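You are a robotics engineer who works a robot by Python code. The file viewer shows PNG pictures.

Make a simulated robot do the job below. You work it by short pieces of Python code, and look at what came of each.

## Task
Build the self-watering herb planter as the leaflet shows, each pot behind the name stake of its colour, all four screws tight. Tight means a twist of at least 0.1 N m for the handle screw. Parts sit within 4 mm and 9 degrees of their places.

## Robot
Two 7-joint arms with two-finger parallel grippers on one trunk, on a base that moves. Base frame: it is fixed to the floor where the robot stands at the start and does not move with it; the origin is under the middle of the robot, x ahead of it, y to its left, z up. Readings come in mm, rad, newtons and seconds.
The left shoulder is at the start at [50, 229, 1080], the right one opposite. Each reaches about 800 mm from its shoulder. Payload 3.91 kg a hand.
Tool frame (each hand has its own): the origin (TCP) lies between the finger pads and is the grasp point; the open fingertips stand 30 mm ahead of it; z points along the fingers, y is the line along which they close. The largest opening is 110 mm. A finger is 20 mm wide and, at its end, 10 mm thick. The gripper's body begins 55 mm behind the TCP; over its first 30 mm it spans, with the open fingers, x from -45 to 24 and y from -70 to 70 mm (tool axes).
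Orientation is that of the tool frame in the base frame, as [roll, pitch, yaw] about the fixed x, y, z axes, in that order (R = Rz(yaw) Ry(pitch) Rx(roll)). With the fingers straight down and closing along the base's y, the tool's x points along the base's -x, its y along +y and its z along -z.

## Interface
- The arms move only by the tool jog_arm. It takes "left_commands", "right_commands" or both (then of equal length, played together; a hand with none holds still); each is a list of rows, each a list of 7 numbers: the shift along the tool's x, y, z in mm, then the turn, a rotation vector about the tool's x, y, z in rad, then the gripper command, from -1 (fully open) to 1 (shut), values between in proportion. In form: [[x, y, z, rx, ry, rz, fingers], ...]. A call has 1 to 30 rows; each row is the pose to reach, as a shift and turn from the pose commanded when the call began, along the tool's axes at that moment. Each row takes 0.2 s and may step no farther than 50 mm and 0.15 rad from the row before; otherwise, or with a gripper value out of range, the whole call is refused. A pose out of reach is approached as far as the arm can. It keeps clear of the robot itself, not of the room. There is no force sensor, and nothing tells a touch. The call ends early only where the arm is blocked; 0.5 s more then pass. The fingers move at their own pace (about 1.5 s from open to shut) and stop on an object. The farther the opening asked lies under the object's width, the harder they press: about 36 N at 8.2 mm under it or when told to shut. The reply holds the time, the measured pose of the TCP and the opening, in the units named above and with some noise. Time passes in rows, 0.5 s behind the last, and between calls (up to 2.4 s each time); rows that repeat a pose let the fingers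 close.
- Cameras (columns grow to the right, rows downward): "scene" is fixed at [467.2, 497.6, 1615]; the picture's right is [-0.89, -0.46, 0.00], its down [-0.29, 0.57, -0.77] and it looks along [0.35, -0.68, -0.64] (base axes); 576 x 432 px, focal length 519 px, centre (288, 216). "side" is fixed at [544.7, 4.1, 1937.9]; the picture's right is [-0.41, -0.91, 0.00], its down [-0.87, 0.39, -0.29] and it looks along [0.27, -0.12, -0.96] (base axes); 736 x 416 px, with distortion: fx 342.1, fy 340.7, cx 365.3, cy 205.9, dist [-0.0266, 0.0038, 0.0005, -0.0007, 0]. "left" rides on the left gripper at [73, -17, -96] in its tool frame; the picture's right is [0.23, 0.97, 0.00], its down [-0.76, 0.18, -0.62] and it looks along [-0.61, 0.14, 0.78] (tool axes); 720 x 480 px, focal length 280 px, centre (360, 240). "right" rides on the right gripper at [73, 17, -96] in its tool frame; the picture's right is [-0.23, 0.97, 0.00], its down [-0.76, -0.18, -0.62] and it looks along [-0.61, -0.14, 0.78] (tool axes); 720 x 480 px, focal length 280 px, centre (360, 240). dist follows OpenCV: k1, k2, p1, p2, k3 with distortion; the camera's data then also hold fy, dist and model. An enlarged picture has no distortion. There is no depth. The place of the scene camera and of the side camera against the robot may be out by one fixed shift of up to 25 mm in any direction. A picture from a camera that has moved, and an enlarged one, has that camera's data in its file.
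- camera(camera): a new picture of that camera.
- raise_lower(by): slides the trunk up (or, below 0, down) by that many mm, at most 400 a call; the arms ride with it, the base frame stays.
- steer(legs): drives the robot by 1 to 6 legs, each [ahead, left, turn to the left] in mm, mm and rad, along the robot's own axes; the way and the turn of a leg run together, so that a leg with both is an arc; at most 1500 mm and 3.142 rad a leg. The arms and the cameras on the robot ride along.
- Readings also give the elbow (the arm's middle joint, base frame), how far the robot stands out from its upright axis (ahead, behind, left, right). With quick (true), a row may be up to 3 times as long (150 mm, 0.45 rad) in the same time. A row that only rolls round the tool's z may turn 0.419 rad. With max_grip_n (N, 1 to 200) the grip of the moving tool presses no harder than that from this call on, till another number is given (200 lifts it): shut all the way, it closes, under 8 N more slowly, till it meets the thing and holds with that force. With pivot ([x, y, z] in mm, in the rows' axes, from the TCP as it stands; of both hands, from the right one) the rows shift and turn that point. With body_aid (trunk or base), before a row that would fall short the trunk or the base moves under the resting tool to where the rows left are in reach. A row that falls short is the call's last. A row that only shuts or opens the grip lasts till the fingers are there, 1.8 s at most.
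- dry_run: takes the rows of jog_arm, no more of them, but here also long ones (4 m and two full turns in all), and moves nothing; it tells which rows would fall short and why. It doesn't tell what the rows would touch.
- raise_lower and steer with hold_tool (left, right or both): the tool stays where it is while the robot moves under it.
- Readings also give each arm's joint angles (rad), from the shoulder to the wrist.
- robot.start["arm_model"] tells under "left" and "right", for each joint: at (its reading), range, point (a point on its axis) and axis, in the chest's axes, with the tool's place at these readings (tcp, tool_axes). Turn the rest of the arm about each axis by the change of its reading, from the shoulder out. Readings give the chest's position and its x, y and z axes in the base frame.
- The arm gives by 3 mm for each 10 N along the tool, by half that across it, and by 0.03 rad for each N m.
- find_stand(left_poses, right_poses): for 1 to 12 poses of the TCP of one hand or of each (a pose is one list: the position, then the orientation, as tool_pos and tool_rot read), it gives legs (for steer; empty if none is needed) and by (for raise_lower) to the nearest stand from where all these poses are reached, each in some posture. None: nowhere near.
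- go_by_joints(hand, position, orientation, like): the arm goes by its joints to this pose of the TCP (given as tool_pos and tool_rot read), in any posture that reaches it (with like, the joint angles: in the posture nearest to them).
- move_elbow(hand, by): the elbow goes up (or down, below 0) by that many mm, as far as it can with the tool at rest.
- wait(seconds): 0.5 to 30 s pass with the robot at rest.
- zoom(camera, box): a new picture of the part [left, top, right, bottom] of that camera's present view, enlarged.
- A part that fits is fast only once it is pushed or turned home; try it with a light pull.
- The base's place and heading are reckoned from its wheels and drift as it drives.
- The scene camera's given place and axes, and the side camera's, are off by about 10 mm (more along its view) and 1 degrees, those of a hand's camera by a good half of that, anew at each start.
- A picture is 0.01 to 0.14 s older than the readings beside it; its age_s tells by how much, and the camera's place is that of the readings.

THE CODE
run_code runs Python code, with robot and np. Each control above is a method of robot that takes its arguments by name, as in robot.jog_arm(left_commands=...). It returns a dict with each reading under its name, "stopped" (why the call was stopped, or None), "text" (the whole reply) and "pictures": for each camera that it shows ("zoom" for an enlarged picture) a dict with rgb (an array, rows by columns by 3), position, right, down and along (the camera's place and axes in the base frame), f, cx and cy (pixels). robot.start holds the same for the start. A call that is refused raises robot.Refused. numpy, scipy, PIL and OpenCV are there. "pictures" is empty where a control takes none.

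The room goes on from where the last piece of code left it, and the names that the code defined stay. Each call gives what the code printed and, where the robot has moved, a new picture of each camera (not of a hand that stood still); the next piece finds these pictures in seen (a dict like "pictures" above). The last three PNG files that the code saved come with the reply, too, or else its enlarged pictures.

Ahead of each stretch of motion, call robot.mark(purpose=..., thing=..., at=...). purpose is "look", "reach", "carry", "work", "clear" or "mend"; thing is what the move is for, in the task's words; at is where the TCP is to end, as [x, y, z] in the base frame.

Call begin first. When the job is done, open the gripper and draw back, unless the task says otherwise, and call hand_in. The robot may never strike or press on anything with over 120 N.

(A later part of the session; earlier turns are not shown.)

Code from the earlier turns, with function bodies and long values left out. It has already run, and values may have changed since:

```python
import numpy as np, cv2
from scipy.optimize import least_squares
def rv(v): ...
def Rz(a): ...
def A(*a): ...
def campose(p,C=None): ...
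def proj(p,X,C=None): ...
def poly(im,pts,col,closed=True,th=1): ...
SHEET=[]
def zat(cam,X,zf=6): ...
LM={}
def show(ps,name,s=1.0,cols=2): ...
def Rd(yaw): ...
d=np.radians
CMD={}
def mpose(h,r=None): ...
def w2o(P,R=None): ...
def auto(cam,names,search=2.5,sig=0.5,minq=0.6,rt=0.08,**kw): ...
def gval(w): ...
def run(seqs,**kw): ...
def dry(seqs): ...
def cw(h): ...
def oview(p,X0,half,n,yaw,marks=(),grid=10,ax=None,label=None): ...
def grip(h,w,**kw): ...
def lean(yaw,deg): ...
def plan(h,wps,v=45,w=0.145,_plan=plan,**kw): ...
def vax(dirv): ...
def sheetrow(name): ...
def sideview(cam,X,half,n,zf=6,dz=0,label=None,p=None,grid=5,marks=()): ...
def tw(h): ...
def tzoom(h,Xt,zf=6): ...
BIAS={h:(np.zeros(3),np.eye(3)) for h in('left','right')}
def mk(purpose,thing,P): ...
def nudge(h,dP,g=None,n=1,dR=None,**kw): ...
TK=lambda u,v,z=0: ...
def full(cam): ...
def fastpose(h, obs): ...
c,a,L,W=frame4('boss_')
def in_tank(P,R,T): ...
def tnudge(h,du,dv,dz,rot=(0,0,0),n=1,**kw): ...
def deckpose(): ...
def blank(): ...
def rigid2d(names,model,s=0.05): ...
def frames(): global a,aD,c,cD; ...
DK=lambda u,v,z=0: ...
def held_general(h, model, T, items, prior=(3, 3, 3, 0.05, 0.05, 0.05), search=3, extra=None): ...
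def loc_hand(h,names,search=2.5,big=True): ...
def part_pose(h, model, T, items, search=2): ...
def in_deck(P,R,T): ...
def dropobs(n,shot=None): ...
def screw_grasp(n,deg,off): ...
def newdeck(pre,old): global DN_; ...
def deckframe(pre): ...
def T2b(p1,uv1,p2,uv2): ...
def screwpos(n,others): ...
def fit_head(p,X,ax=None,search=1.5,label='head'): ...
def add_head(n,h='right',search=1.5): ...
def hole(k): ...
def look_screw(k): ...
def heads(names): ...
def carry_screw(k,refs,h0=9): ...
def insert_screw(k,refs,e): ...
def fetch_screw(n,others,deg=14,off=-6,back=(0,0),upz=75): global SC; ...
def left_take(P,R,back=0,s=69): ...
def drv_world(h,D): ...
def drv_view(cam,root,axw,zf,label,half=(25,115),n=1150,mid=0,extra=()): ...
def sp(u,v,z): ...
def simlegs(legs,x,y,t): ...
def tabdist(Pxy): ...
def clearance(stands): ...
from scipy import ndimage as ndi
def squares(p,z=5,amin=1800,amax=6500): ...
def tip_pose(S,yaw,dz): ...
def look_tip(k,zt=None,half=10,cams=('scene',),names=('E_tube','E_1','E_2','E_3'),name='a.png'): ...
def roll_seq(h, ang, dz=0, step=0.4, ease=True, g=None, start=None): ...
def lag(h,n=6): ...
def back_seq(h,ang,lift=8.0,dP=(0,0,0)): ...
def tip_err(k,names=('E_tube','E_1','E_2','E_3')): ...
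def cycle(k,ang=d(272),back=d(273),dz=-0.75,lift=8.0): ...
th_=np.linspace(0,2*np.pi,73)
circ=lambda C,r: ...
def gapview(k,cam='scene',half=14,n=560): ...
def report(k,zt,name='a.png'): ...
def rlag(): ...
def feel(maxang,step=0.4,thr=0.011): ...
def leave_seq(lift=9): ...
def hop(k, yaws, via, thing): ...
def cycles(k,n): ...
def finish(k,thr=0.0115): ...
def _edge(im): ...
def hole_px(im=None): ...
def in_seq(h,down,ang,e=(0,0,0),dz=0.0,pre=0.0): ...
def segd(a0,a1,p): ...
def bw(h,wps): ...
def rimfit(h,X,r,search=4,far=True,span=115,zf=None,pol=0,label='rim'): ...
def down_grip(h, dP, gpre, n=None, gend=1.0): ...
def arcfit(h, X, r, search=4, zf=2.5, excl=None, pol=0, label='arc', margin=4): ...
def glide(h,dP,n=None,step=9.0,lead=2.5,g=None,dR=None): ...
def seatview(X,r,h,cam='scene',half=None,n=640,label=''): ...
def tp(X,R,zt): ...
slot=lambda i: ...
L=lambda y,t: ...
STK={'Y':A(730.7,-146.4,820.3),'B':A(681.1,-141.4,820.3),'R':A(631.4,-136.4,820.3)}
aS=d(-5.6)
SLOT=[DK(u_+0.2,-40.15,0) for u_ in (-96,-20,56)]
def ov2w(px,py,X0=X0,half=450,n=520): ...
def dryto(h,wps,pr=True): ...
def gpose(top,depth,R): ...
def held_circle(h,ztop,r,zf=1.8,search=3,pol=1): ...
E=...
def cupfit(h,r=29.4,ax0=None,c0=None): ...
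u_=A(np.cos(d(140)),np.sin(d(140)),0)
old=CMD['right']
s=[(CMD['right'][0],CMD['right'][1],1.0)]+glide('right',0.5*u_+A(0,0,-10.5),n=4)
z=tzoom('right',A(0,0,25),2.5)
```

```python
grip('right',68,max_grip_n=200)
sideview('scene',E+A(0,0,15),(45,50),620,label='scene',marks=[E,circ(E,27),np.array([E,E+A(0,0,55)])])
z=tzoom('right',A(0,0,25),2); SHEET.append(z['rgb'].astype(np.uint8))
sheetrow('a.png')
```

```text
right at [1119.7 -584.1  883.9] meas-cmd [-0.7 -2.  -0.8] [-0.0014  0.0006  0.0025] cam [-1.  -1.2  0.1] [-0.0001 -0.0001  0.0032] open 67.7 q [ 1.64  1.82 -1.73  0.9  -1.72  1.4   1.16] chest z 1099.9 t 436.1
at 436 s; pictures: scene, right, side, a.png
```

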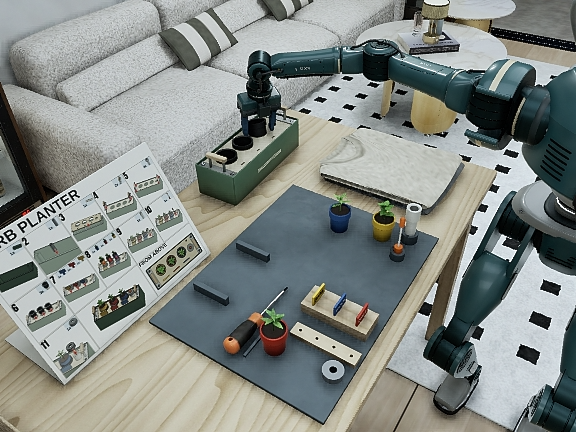

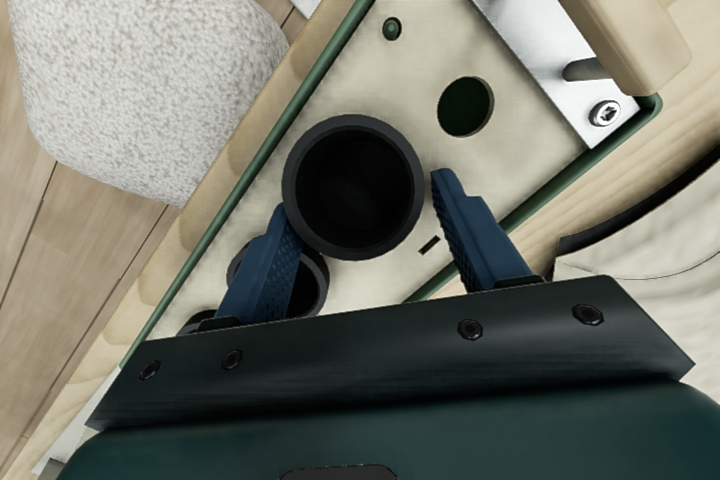

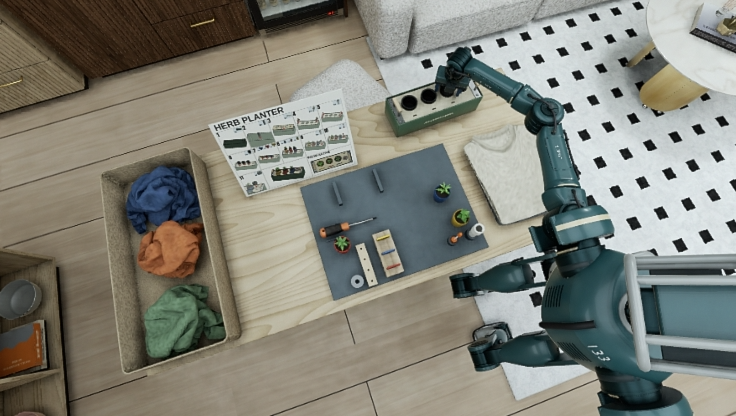

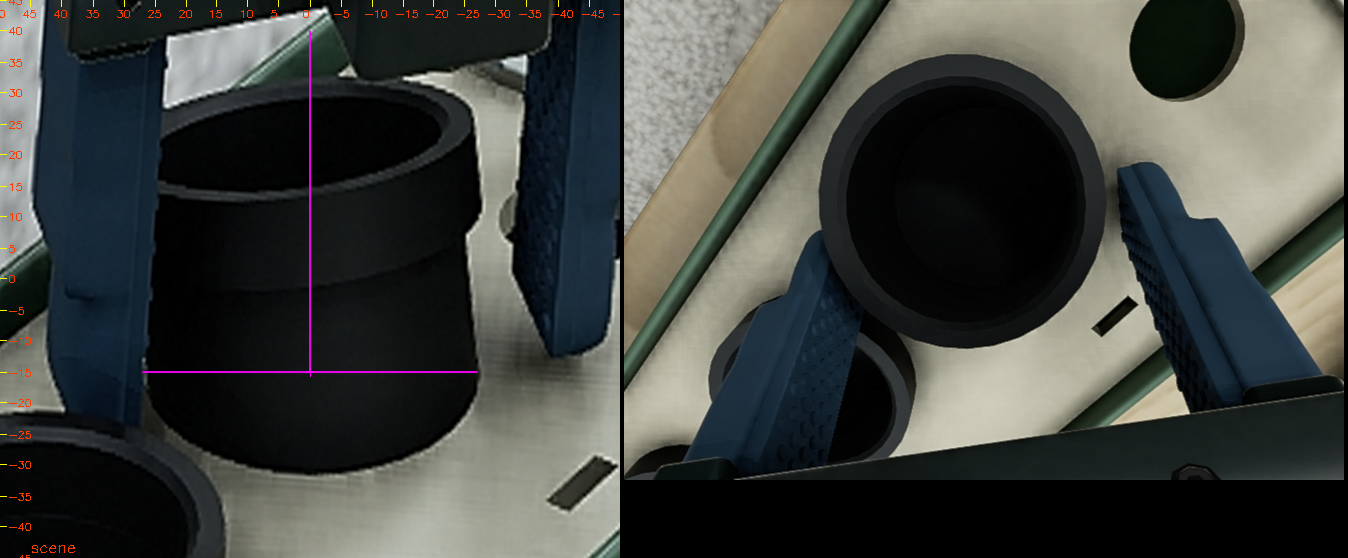

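```python
def edge_pts(p,C,ax_,r,sr,th,pol=0,thr=3,margin=4):
    e1=np.cross(ax_,A(0,1,0)); e1/=np.linalg.norm(e1); e2=np.cross(ax_,e1); H_,W_=p['rgb'].shape[:2]
    g=cv2.GaussianBlur(p['rgb'].astype(np.float32).mean(2),(0,0),0.9); rr=np.linspace(-sr,sr,41); out=[]
    for t in th:
        u=np.cos(t)*e1+np.sin(t)*e2; q=np.array(proj(p,C+(r+rr)[:,None]*u))
        if q.min()<margin or q[:,0].max()>W_-margin or q[:,1].max()>H_-margin: continue
        v=ndi.map_coordinates(g,[q[:,1]-0.5,q[:,0]-0.5],order=1); dv=ndi.gaussian_filter1d(np.gradient(v),1.2)/(rr[1]-rr[0])
        dv=np.abs(dv) if pol==0 else dv*pol; j=dv[2:-2].argmax()+2
        if dv[j]>thr: out.append(q[j])
    return np.array(out)
def rays(p,uvs):
    o_,R_=campose(p); D=np.c_[(uvs[:,0]-p['cx'])/p['f'],(uvs[:,1]-p['cy'])/p['f'],np.ones(len(uvs))]@R_.T; return o_,D/np.linalg.norm(D,axis=1)[:,None]
def circ_res(p,uvs,C,ax_,r):
    o_,D=rays(p,uvs); t=((C-o_)@ax_)/(D@ax_); return np.linalg.norm(o_+t[:,None]*D-C,axis=1)-r
def axv(x): v=A(x[0],x[1],1.0); return v/np.linalg.norm(v)
full('right'); o=auto('right',['E_tube'],search=3); P_,R_=fastpose('right',o); SHEET.clear()
zh=tzoom('right',A(0,0,25),2); zc=zat('scene',E+A(0,0,15),6)
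# hand-picked rim points: hand camera (outer edge), scene (outer edge of the top face)
ph=np.array([(962-624,54),(1050-624,85),(1105-624,195),(1075-624,295),(965-624,348),(870-624,310),(819-624,205),(850-624,105)],float)
Xv=E+A(0,0,15); o_,_=campose(zc); dv=Xv-o_; axs_=vax(A(-dv[1],dv[0],0))
def sv2uv(px,py): return proj(zc,Xv+axs_[0]*(279-py)/6.2+axs_[1]*(310-px)/6.2)
pc=np.array([sv2uv(*q) for q in [(350,78),(420,85),(472,115),(440,158),(350,187),(240,200),(165,190),(230,92)]])
f=lambda x: np.r_[circ_res(zh,ph,E+x[:3],axv(x[3:]),29.4),0.5*circ_res(zc,pc,E+x[:3],axv(x[3:]),29.4)]
s_=least_squares(f,[5,-3,35,0.15,-0.1]); print(np.round(s_.x,3),np.round(s_.fun,2))
Cc=E+s_.x[:3]; axc=axv(s_.x[3:]); print('tilt',np.degrees(np.arccos(axc[2])),'az',np.degrees(np.arctan2(axc[1],axc[0])),'axis at deck',Cc-axc*(Cc[2]-E[2]+3)/axc[2]-E)
print('in tool',R_.T@(Cc-P_),R_.T@axc)
def ring(C,ax_,r):
    e1=np.cross(ax_,A(0,1,0)); e1/=np.linalg.norm(e1); e2=np.cross(ax_,e1); return C+r*(np.cos(th_)[:,None]*e1+np.sin(th_)[:,None]*e2)
for p_ in (zh,zc):
    im=p_['rgb'].astype(np.uint8).copy()
    for dz_,r_ in ((0,29.4),(14,29.4),(43,26.3)): poly(im,np.array(proj(p_,ring(Cc-dz_*axc,axc,r_))),(255,0,255))
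    SHEET.append(im)
sheetrow('a.png')
```

```text
right ok: {'E_tube': [0.3, 0.8]}
[ 6.615 -4.692 33.646  0.201 -0.156] [ 0.25  0.29  0.08  0.49  0.43  0.07  0.44  0.76  0.12  0.18  0.15  0.21 -0.03  0.35 -0.31 -0.5 ]
tilt 14.278272808836274 az -37.9158048474099 axis at deck [-0.7429  1.0388 -3.    ]
in tool [20.0075 -0.9474  6.0399] [ 0.4429 -0.0072 -0.8966]
at 436 s; pictures: a.png
```

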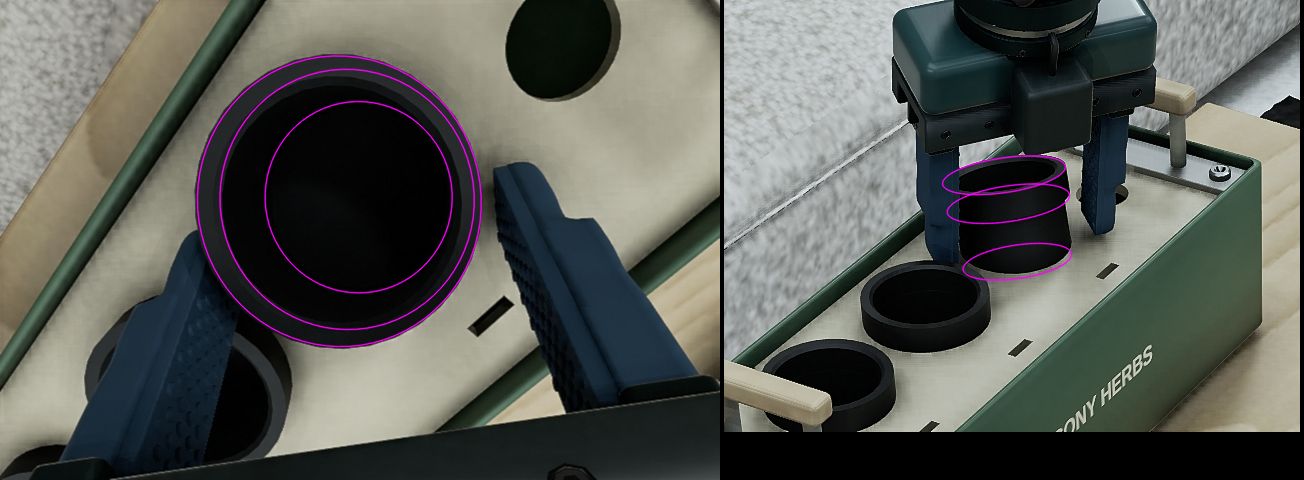

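```python
mid=R_.T@(Cc-7*axc-P_); dT=mid-A(0,0,22); print(dT)
dW=R_@dT; mk('mend','net cup',P_+dW)
s=nudge('right',dW,n=4); s+=[(s[-1][0],s[-1][1],1.0)]
run({'right':s})
full('right'); o=auto('right',['E_tube'],search=3); P_,R_=fastpose('right',o); SHEET.clear()
zh=tzoom('right',A(0,0,25),2); zc=zat('scene',E+A(0,0,15),6)
def refit(zh,zc,Cc,axc,r=29.4,sr=(2.5,1.0),fixed=False):
    th=np.linspace(0,2*np.pi,72,endpoint=False); x=np.r_[Cc,axc[:2]/axc[2]]
    for s1 in sr:
        uh=edge_pts(zh,x[:3],axv(x[3:]),r,s1,th,pol=1,thr=12); uc=edge_pts(zc,x[:3],axv(x[3:]),r,s1,th,pol=0,thr=3)
        s_=least_squares(lambda x:np.r_[circ_res(zh,uh,x[:3],axv(x[3:]),r),0.5*circ_res(zc,uc,x[:3],axv(x[3:]),r)],x,loss='cauchy',f_scale=0.25); x=s_.x
    C_,a_=x[:3],axv(x[3:])
    for p_ in (zh,zc):
        im=p_['rgb'].astype(np.uint8).copy(); poly(im,np.array(proj(p_,ring(C_,a_,r))),(255,0,255)); SHEET.append(im)
    print('top',np.round(C_-E,2),'tilt',round(np.degrees(np.arccos(a_[2])),1),'az',round(np.degrees(np.arctan2(a_[1],a_[0]))),'inl',(np.abs(s_.fun)<0.3).sum(),len(s_.fun)); return C_,a_
Cc,axc=refit(zh,zc,Cc,axc); print('in tool',R_.T@(Cc-P_),R_.T@axc); sheetrow('a.png')
```

```text
[16.9074 -0.8973 -9.6842]
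right at [1134.3 -593.8  899.7] meas-cmd [ 2.2 -3.1  2.1] [-0.0014  0.0006  0.0025] cam [-1.1 -1.8  0.6] [-0.0002  0.0016  0.0017] open 58.4 q [ 1.64  1.78 -1.68  0.79 -1.74  1.43  1.08] chest z 1099.9 t 438.3
right ok: {'E_tube': [-0.2, 0.2]}
top [ 6.69 -4.78 33.61] tilt 13.9 az -35 inl 97 119
in tool [ 2.905   0.0866 15.9781] [ 0.4357 -0.02   -0.8999]
at 438 s; pictures: scene, right, side, a.png
```

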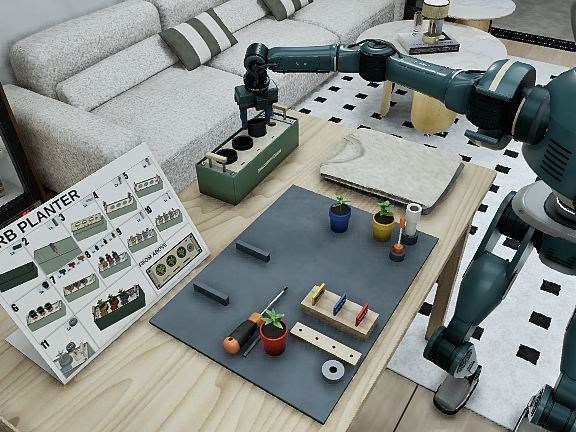

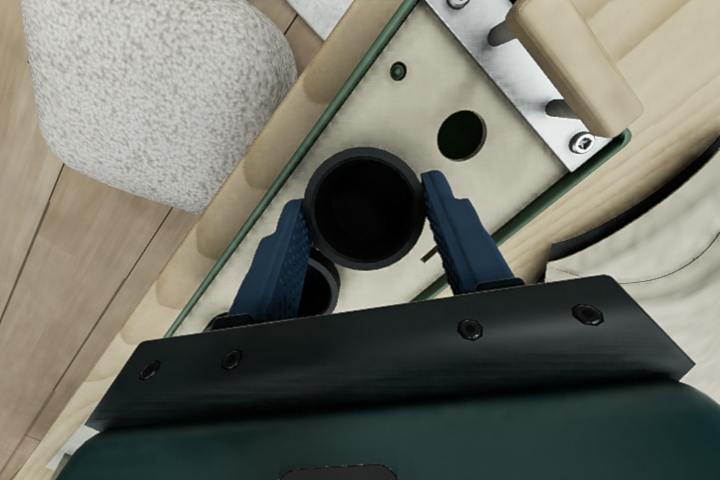

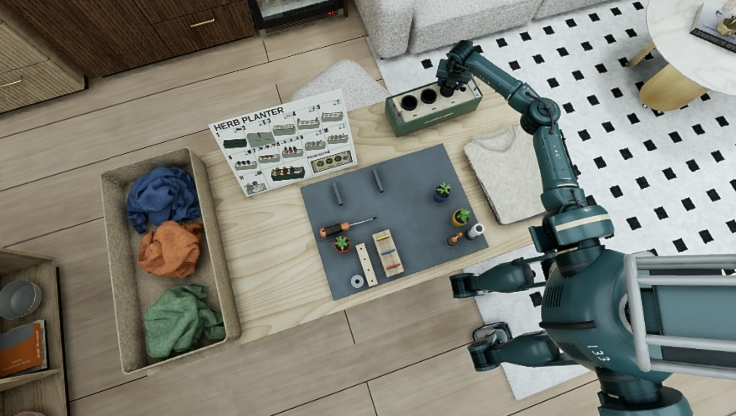

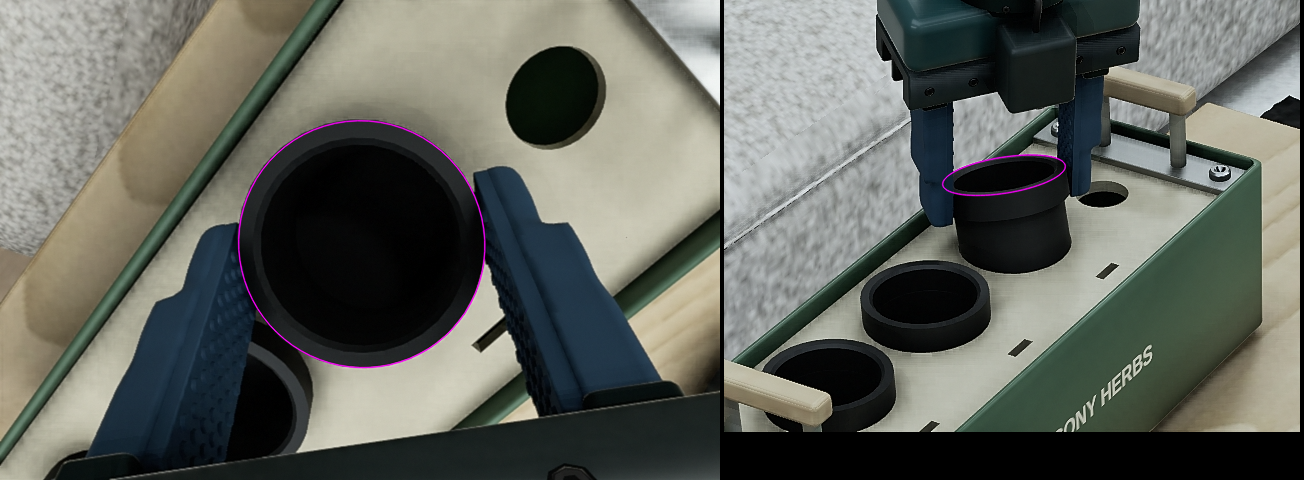

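```python
axc=axv((R_@A(0.44,0,-0.898))[:2]/(R_@A(0.44,0,-0.898))[2])
TC3=dict(top=R_.T@(Cc-P_),up=R_.T@axc)
uaz=A(axc[0],axc[1],0); uaz/=np.linalg.norm(uaz); Pv=E+27*uaz
w_=np.cross(axc,A(0,0,1.)); w_=w_/np.linalg.norm(w_)*np.arccos(axc[2])
Pc,Rc=cw('right'); bias=P_-Pc; print('bias',bias)
topf=Pv+rv(w_)@(Cc+5*axc-Pv); print('final top',topf-E); corr=E+0.6*uaz-topf; corr[2]=0
seq=[]
for lift,fr in ((2.5,0),(5,0.1),(5,0.35),(5,0.6),(5,0.85),(5,1.0)):
    Q_=rv(w_*fr); Pw=Pv+Q_@(P_+lift*axc-Pv)+corr*fr-bias; seq.append(w2o(Pw,Q_@Rc)+(1.0,))
run({'right':seq})
full('right'); o=auto('right',['E_tube'],search=3); P_,R_=fastpose('right',o); SHEET.clear()
zh=tzoom('right',A(0,0,25),2); zc=zat('scene',E+A(0,0,15),6)
Cc,axc=refit(zh,zc,P_+R_@TC3['top'],R_@TC3['up']); print('in tool',R_.T@(Cc-P_),R_.T@axc); sheetrow('a.png')
```

```text
bias [-0.9609 -2.0653  0.5699]
final top [ 0.7837  0.0809 32.9853]
right at [1122.8 -585.7  894.5] meas-cmd [-0.5 -1.6 -0.6] [ 0.0017 -0.0005 -0.0038] cam [-1.5 -1.3 -0.5] [-0.0007  0.0017 -0.003 ] open 58.4 q [ 1.54  1.89 -1.68  1.14 -1.95  1.34  1.39] chest z 1099.9 t 439.9
right ok: {'E_tube': [-0.1, 0.2]}
top [-0.03  0.18 31.87] tilt 0.9 az 91 inl 101 120
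in tool [ 2.7824  0.0938 16.0019] [ 0.4306 -0.0123 -0.9025]
at 440 s; pictures: scene, right, side, a.png
```

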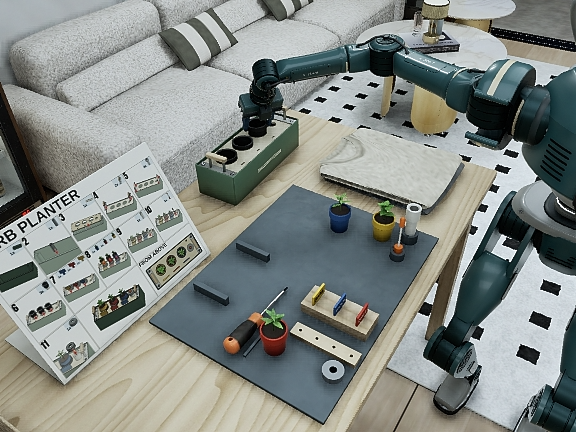

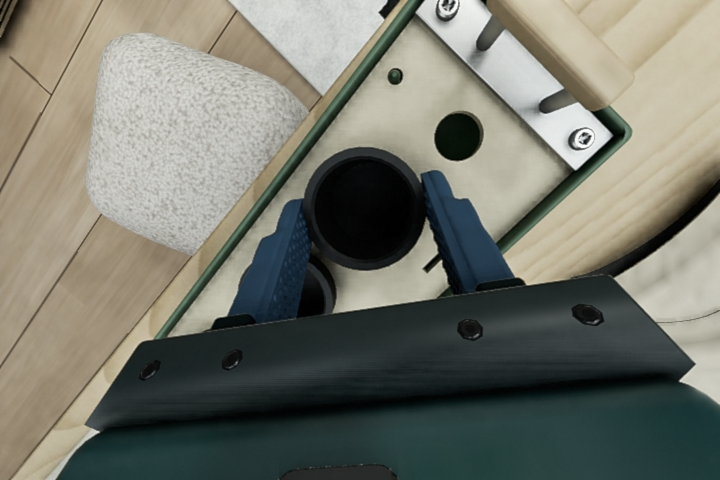

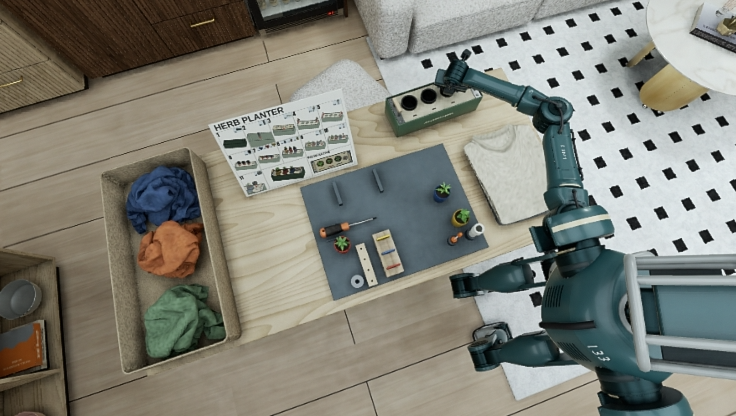

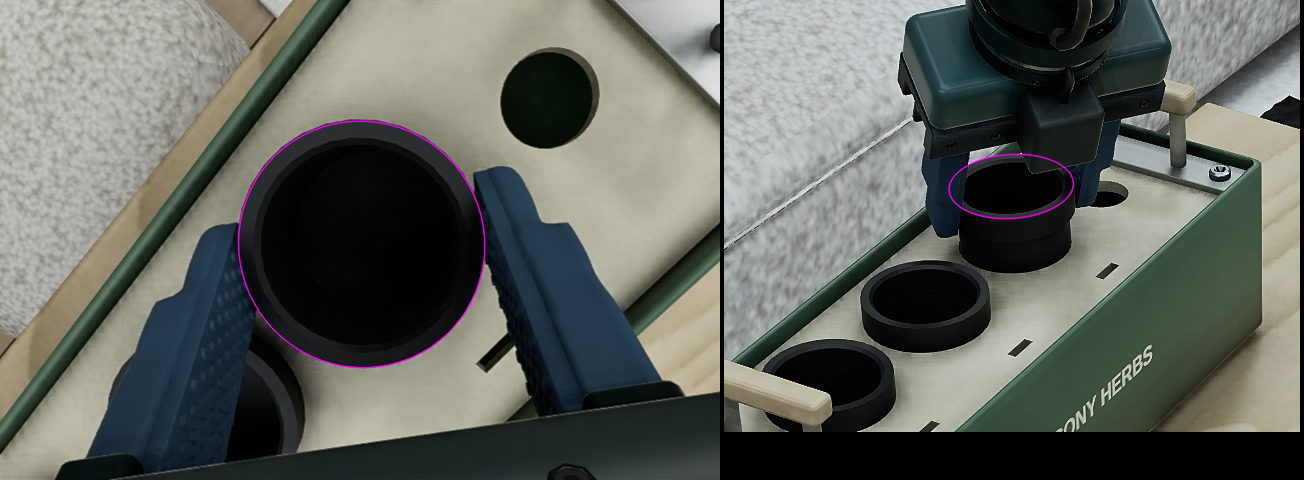

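```python
mk('carry','net cup',P_+A(0,0,-12.5))
run({'right':glide('right',A(0,0,-12.5),n=3)})
if abs((mpose('right')[0]-CMD['right'][0])[2])<3:
    mk('clear','net cup',P_+A(0,0,50)); grip('right',66)
seatview(E,29.4,13.5,label='cup3'); sheetrow('a.png')
```

```text
right at [1123.  -585.6  881.7] meas-cmd [-0.3 -1.5 -0.9] [ 0.0023  0.0029 -0.0026] cam [-2.2 -1.4 -1.8] [ 0.0028  0.0013 -0.0035] open 58.4 q [ 1.53  1.88 -1.73  1.13 -1.93  1.3   1.4 ] chest z 1099.9 t 440.8
right at [1123.  -585.5  881.8] meas-cmd [-0.3 -1.4 -0.8] [ 0.0023  0.0029 -0.0026] cam [-2.2 -1.4 -1.7] [ 0.0029  0.0011 -0.0034] open 66.3 q [ 1.53  1.88 -1.73  1.13 -1.93  1.3   1.4 ] chest z 1099.9 t 441.4
at 441 s; pictures: scene, right, side, a.png
```

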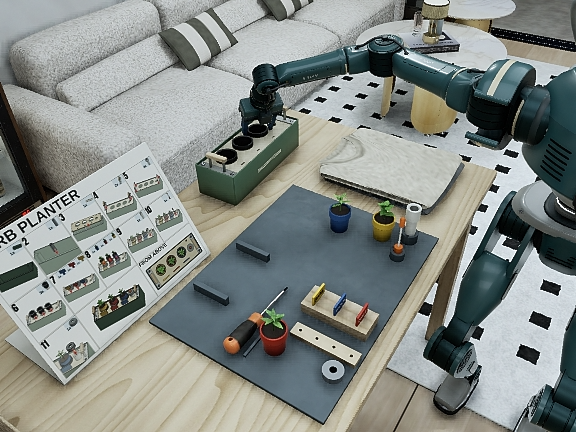

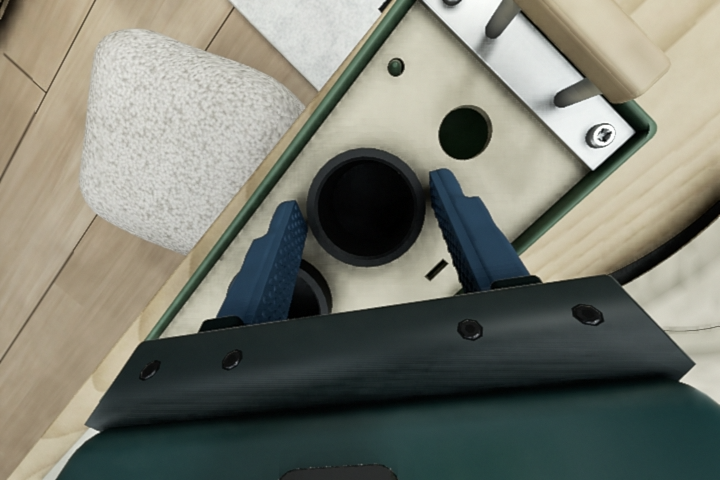

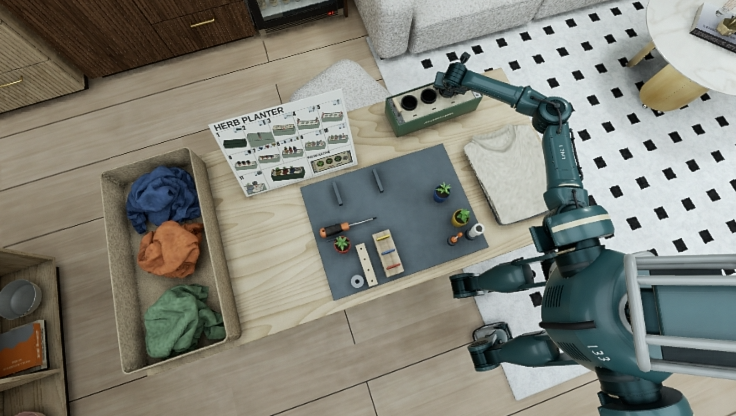

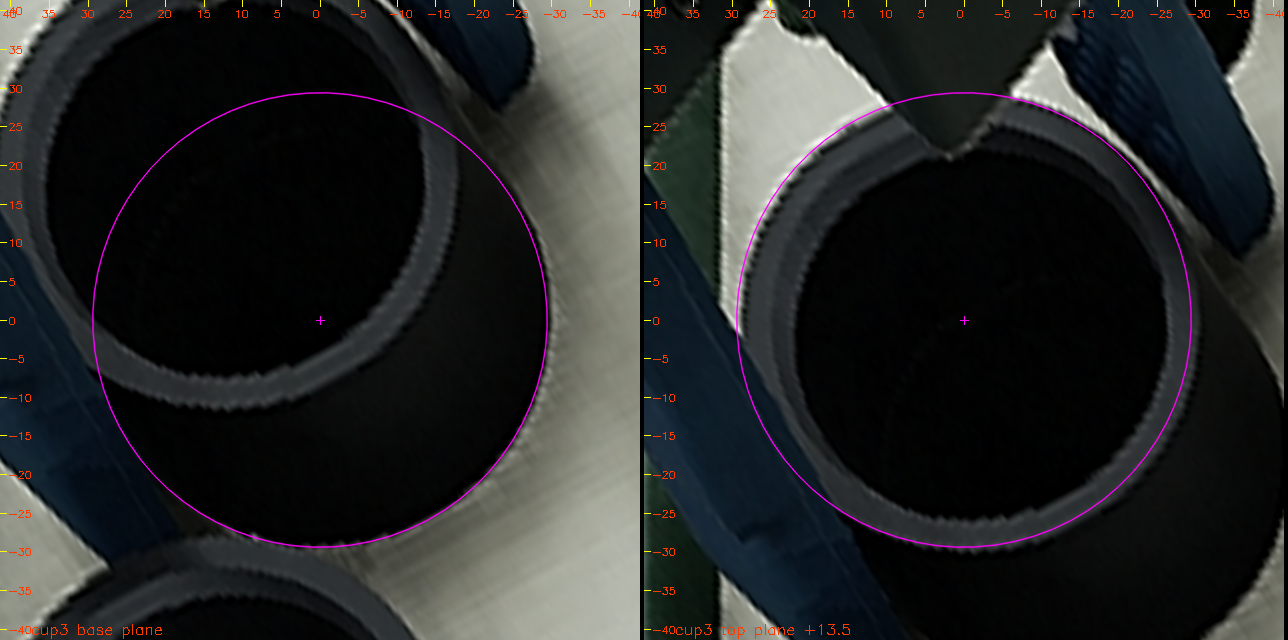

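```python
RS=Rd(aS-np.pi/2)
BIAS['right']=(A(1.0,-1.0,0.3),rv(A(-0.001,0,-0.003)))
def to_stake(k,first,via,name):
    Pg=STK[k]+A(0,0,12.5)
    s=plan('right',first+bw('right',via+[(Pg+A(0,0,62),RS,gval(24)),(Pg+A(0,0,27),RS)]),vend=(15,10),blend=35)
    if not dry({'right':s}): return
    mk('reach',name,Pg); run({'right':s})
    full('right'); P_,R_=tw('right'); z=zat('right',STK[k],3)
    rect=STK[k]+np.array([[2.5,23,0],[-2.5,23,0],[-2.5,-23,0],[2.5,-23,0],[2.5,23,0]])@Rz(aS).T
    F=P_+R_[:,2]*(P_[2]-STK[k][2]); print('tcp-stake',np.round(Rz(-aS)@(F-STK[k]),2),'z',P_[2]-Pg[2])
    oview(z,STK[k],(12,30),900,aS,grid=2,marks=[rect,F]); sheetrow('a.png')
Pc,Rc=cw('right')
to_stake('Y',[(Pc+A(-12,10,62),Rc,gval(66))],[(A(900,-350,965),lean(215,10),gval(24))],'yellow name stake')
```

```text
dry: every row is in reach
right at [ 729.9 -146.5  859.5] meas-cmd [ 0.2 -1.1 -0. ] [-0.0041 -0.0022 -0.0053] cam [-0.4 -0.7  1.9] [-0.0034 -0.0015 -0.0025] open 23.7 q [ 1.44  1.05 -1.55  1.6  -1.64  1.48  0.44] chest z 1100.1 t 446.0
tcp-stake [-1.38  0.04  0.  ] z 28.63290842969002
at 446 s; pictures: scene, right, side, a.png
```

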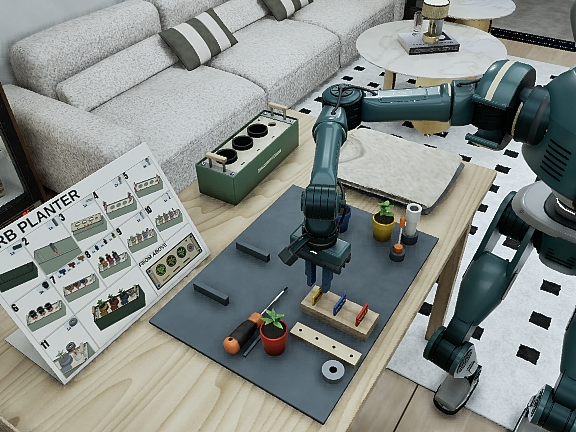

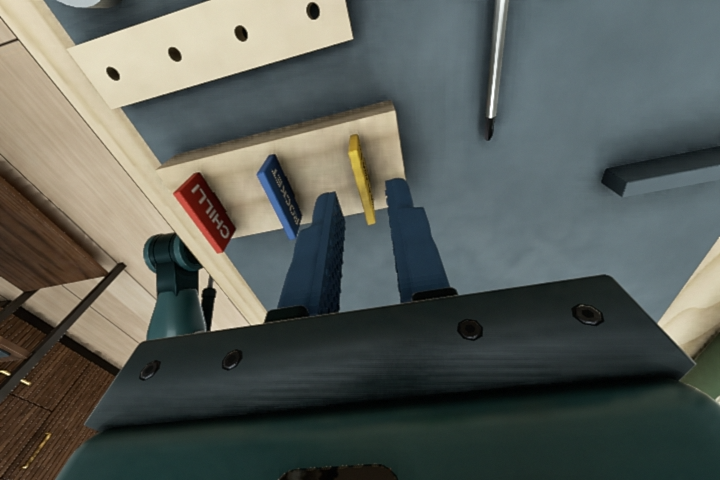

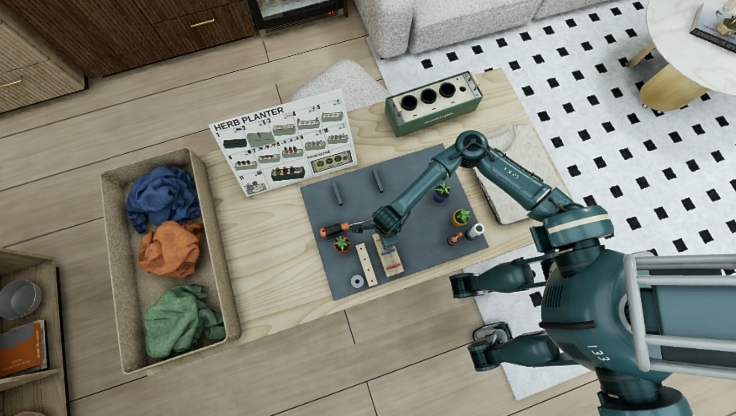

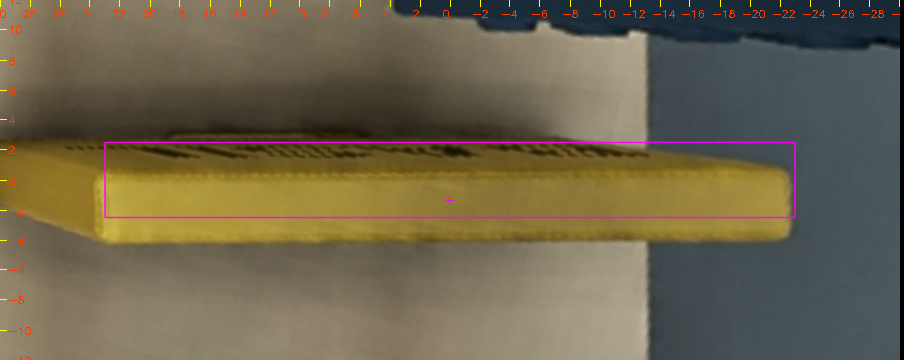

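```python
def stake_inhand(ztop_t):
    # the plate's top face, seen in the tool's plane at its height
    P_,R_=tw('right'); z=tzoom('right',A(0,0,ztop_t+5),3); X=P_+R_@A(0,0,ztop_t)
    ax=np.array([R_[:,0],-R_[:,1],-R_[:,2]]); rect=X+np.array([[23,2.5,0],[23,-2.5,0],[-23,-2.5,0],[-23,2.5,0],[23,2.5,0]])@R_.T
    oview(z,X,(32,10),220,0,ax=ax,grid=2,marks=[rect,X],label='top')
run({'right':down_grip('right',Rz(aS)@A(-0.3,0.4,-27.8),14)})
full('right'); P_,R_=tw('right'); ZT=P_[2]-820.3; print('top at tool z',ZT)
stake_inhand(ZT)
sideview('scene',STK['Y']-A(0,0,10),(40,40),560,label='scene'); sheetrow('a.png')
```

```text
right at [ 729.1 -148.4  832.6] meas-cmd [-0.3 -3.5  0.9] [-0.0041 -0.0022 -0.0053] cam [-0.8 -2.   1.6] [-0.0025 -0.0028 -0.0048] open 3.9 q [ 1.39  1.04 -1.56  1.59 -1.67  1.43  0.45] chest z 1100.1 t 447.7
top at tool z 13.037999552365022
at 448 s; pictures: scene, right, side, a.png
```

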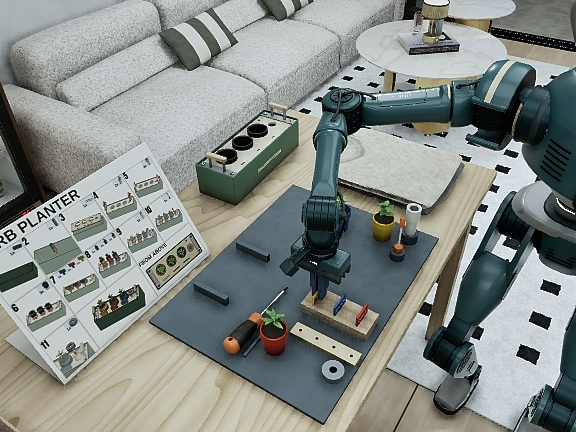

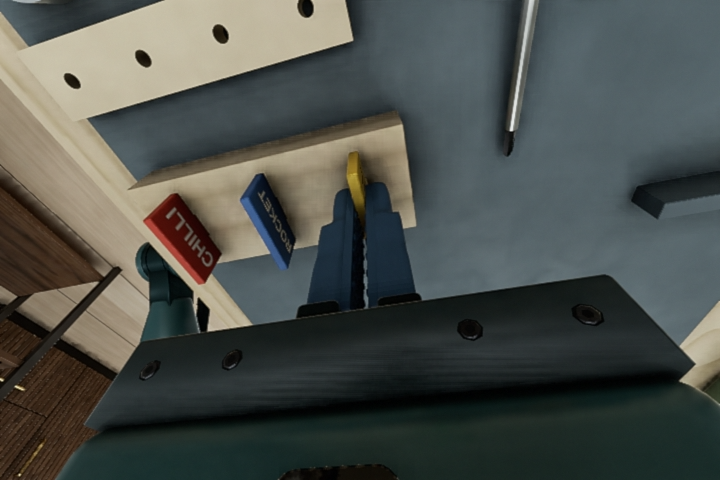

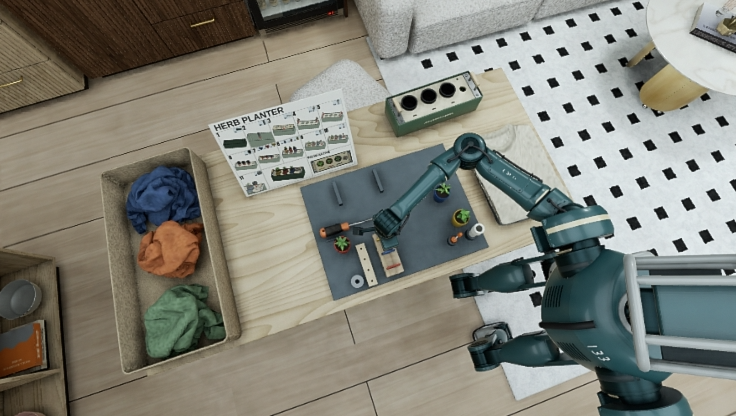

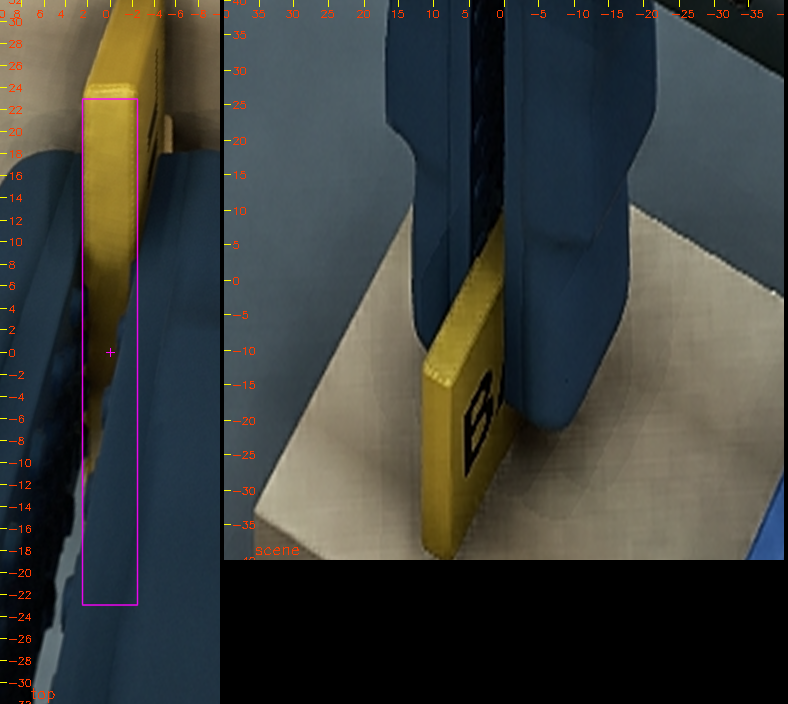

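```python
RK=Rd(a)       # camera on the tank's left end; the text keeps facing the front
def stake_carry(i,xoff,zb,name,hov=33):
    Pc,Rc=cw('right'); at=lambda h_: SLOT[i]+A(0,0,h_)-RK@A(xoff,0,zb)
    wps=[(Pc+A(0,0,62),Rc),(A(900,-290-40*i,962),RK),(at(hov+26),RK),(at(hov),RK)]
    s=plan('right',wps[:1]+bw('right',wps[1:]),vend=(15,8),blend=26,acc=14)
    if dry({'right':s}): mk('carry',name,at(0)); run({'right':s})
BIAS['right']=(A(-0.3,-2.0,0.0),rv(A(-0.002,-0.002,-0.004)))
ZB=ZT+23.5; XO=1.1
stake_carry(0,XO,ZB,'yellow name stake')
full('right'); P_,R_=tw('right'); Bw=P_+R_@A(XO,0,ZB); print('plate bottom - slot',Rz(-a)@(Bw-SLOT[0]))
for cam in ('scene','side'):
    z=zat(cam,Bw,6); oview(z,Bw-A(0,0,10),(32,32),640,0,ax=np.array([A(0,0,1.),-Rz(a)[:,0],-Rz(a)[:,1]]),grid=2,label=cam+' plate plane',marks=[Bw,np.array([SLOT[0]+Rz(a)@A(7.25,0,0),SLOT[0]-Rz(a)@A(7.25,0,0)])])
z=tzoom('right',A(5,0,55),5); SHEET.append(z['rgb'].astype(np.uint8)); sheetrow('a.png')
```

```text
dry: every row is in reach
right at [1085.5 -439.2  918.6] meas-cmd [ 0.3 -2.1 -0.4] [-0.002  -0.0035  0.0026] cam [-1.3 -2.7 -0. ] [-0.0017 -0.0039  0.0015] open 3.9 q [ 1.45  1.6  -1.43  0.86 -1.58  1.59 -0.9 ] chest z 1101.9 t 451.4
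plate bottom - slot [ 0.7512 -0.873  32.9884]
at 451 s; pictures: scene, right, side
```

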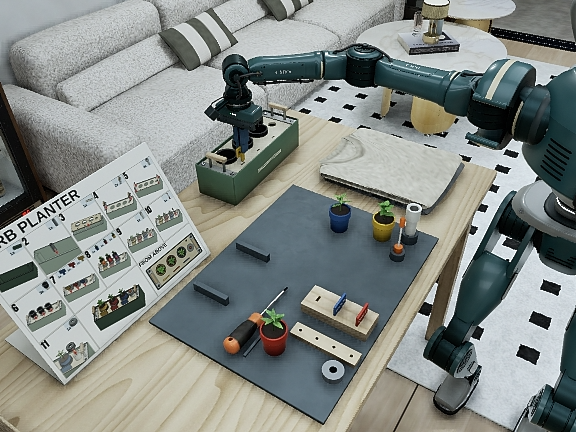

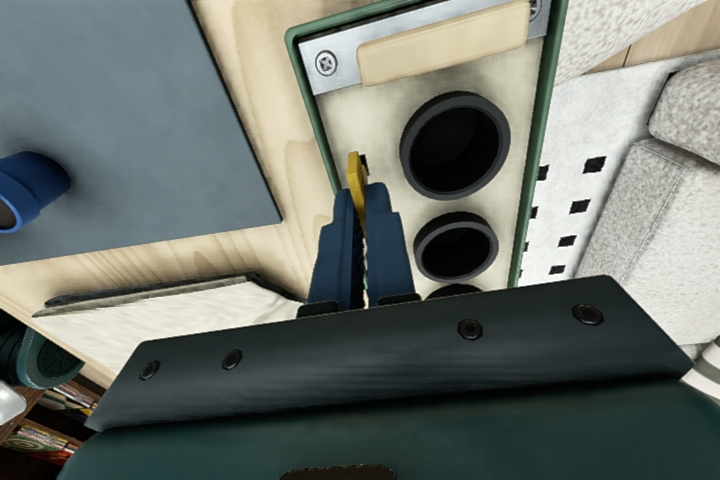

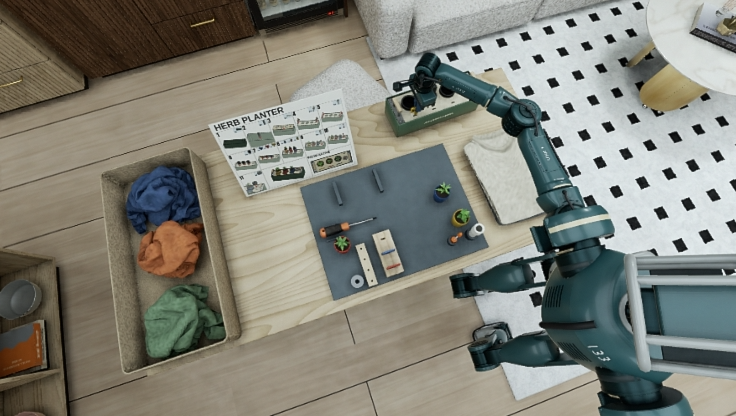

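```python
def stake_views(i,XO,ZB,name='a.png',tang=16):
    P_,R_=tw('right'); Bw=P_+R_@A(XO,0,ZB); U=Rz(a)[:,0]; V=Rz(a)[:,1]; S=SLOT[i]
    for cam in ('scene','side'):
        z=zat(cam,Bw,6); oview(z,S+A(0,0,16),(28,24),480,0,ax=np.array([A(0,0,1.),-U,-V]),grid=2,label=cam+' plate plane',marks=[Bw,np.array([S+7.25*U,S-7.25*U])])
    z=tzoom('right',A(5,0,55),6)
    rect=S+np.array([[7.25,2.2,0],[7.25,-2.2,0],[-7.25,-2.2,0],[-7.25,2.2,0],[7.25,2.2,0]])@Rz(a).T
    F=Bw+R_[:,2]*(Bw[2]-S[2]); oview(z,S,(14,12),480,a+np.pi,grid=2,marks=[rect,F],label='hand, deck plane')
    sheetrow(name); print('axis at deck - slot (u,v)',np.round(Rz(-a)@(F-S),2),'bottom over deck',round(Bw[2]-S[2],2),'yaw err',round(np.degrees(np.arctan2(-R_[1,0],-R_[0,0])-a),2),'tilt',np.round(R_[:2,2],4))
    return z
z=stake_views(0,XO,ZB); show([z],'b.png',s=1.5,cols=1)
```

```text
axis at deck - slot (u,v) [ 0.74 -0.81  0.  ] bottom over deck 32.99 yaw err 0.31 tilt [0.0019 0.0003]
at 451 s; pictures: a.png, b.png
```

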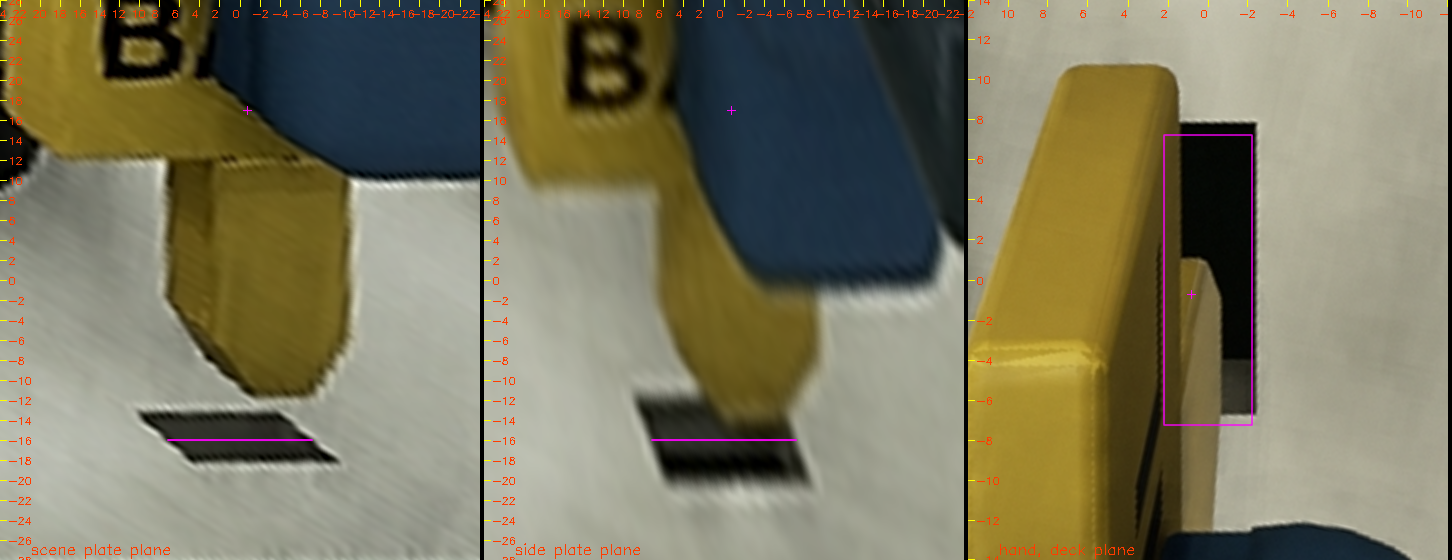

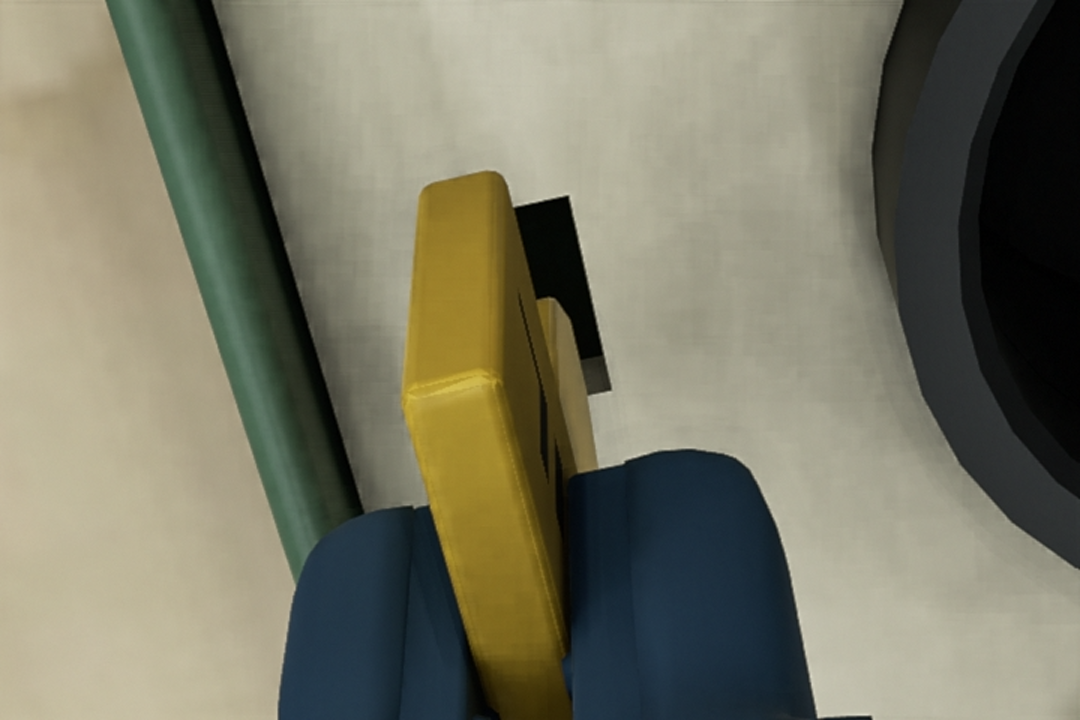

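```python
run({'right':glide('right',Rz(a)@A(-1.0,1.1,-13),n=4,lead=2)})
full('right'); z=stake_views(0,XO,ZB)
```

```text
right at [1086.9 -437.3  906.2] meas-cmd [ 0.5 -1.2  0.2] [-0.003  -0.0035  0.0026] cam [-1.3 -2.7  0.6] [-0.0023 -0.0019  0.0007] open 3.9 q [ 1.42  1.59 -1.45  0.85 -1.55  1.55 -0.9 ] chest z 1101.9 t 452.7
axis at deck - slot (u,v) [-0.24  0.14  0.  ] bottom over deck 20.57 yaw err 0.27 tilt [-0.0001 -0.0003]
at 453 s; pictures: scene, right, side, a.png
```

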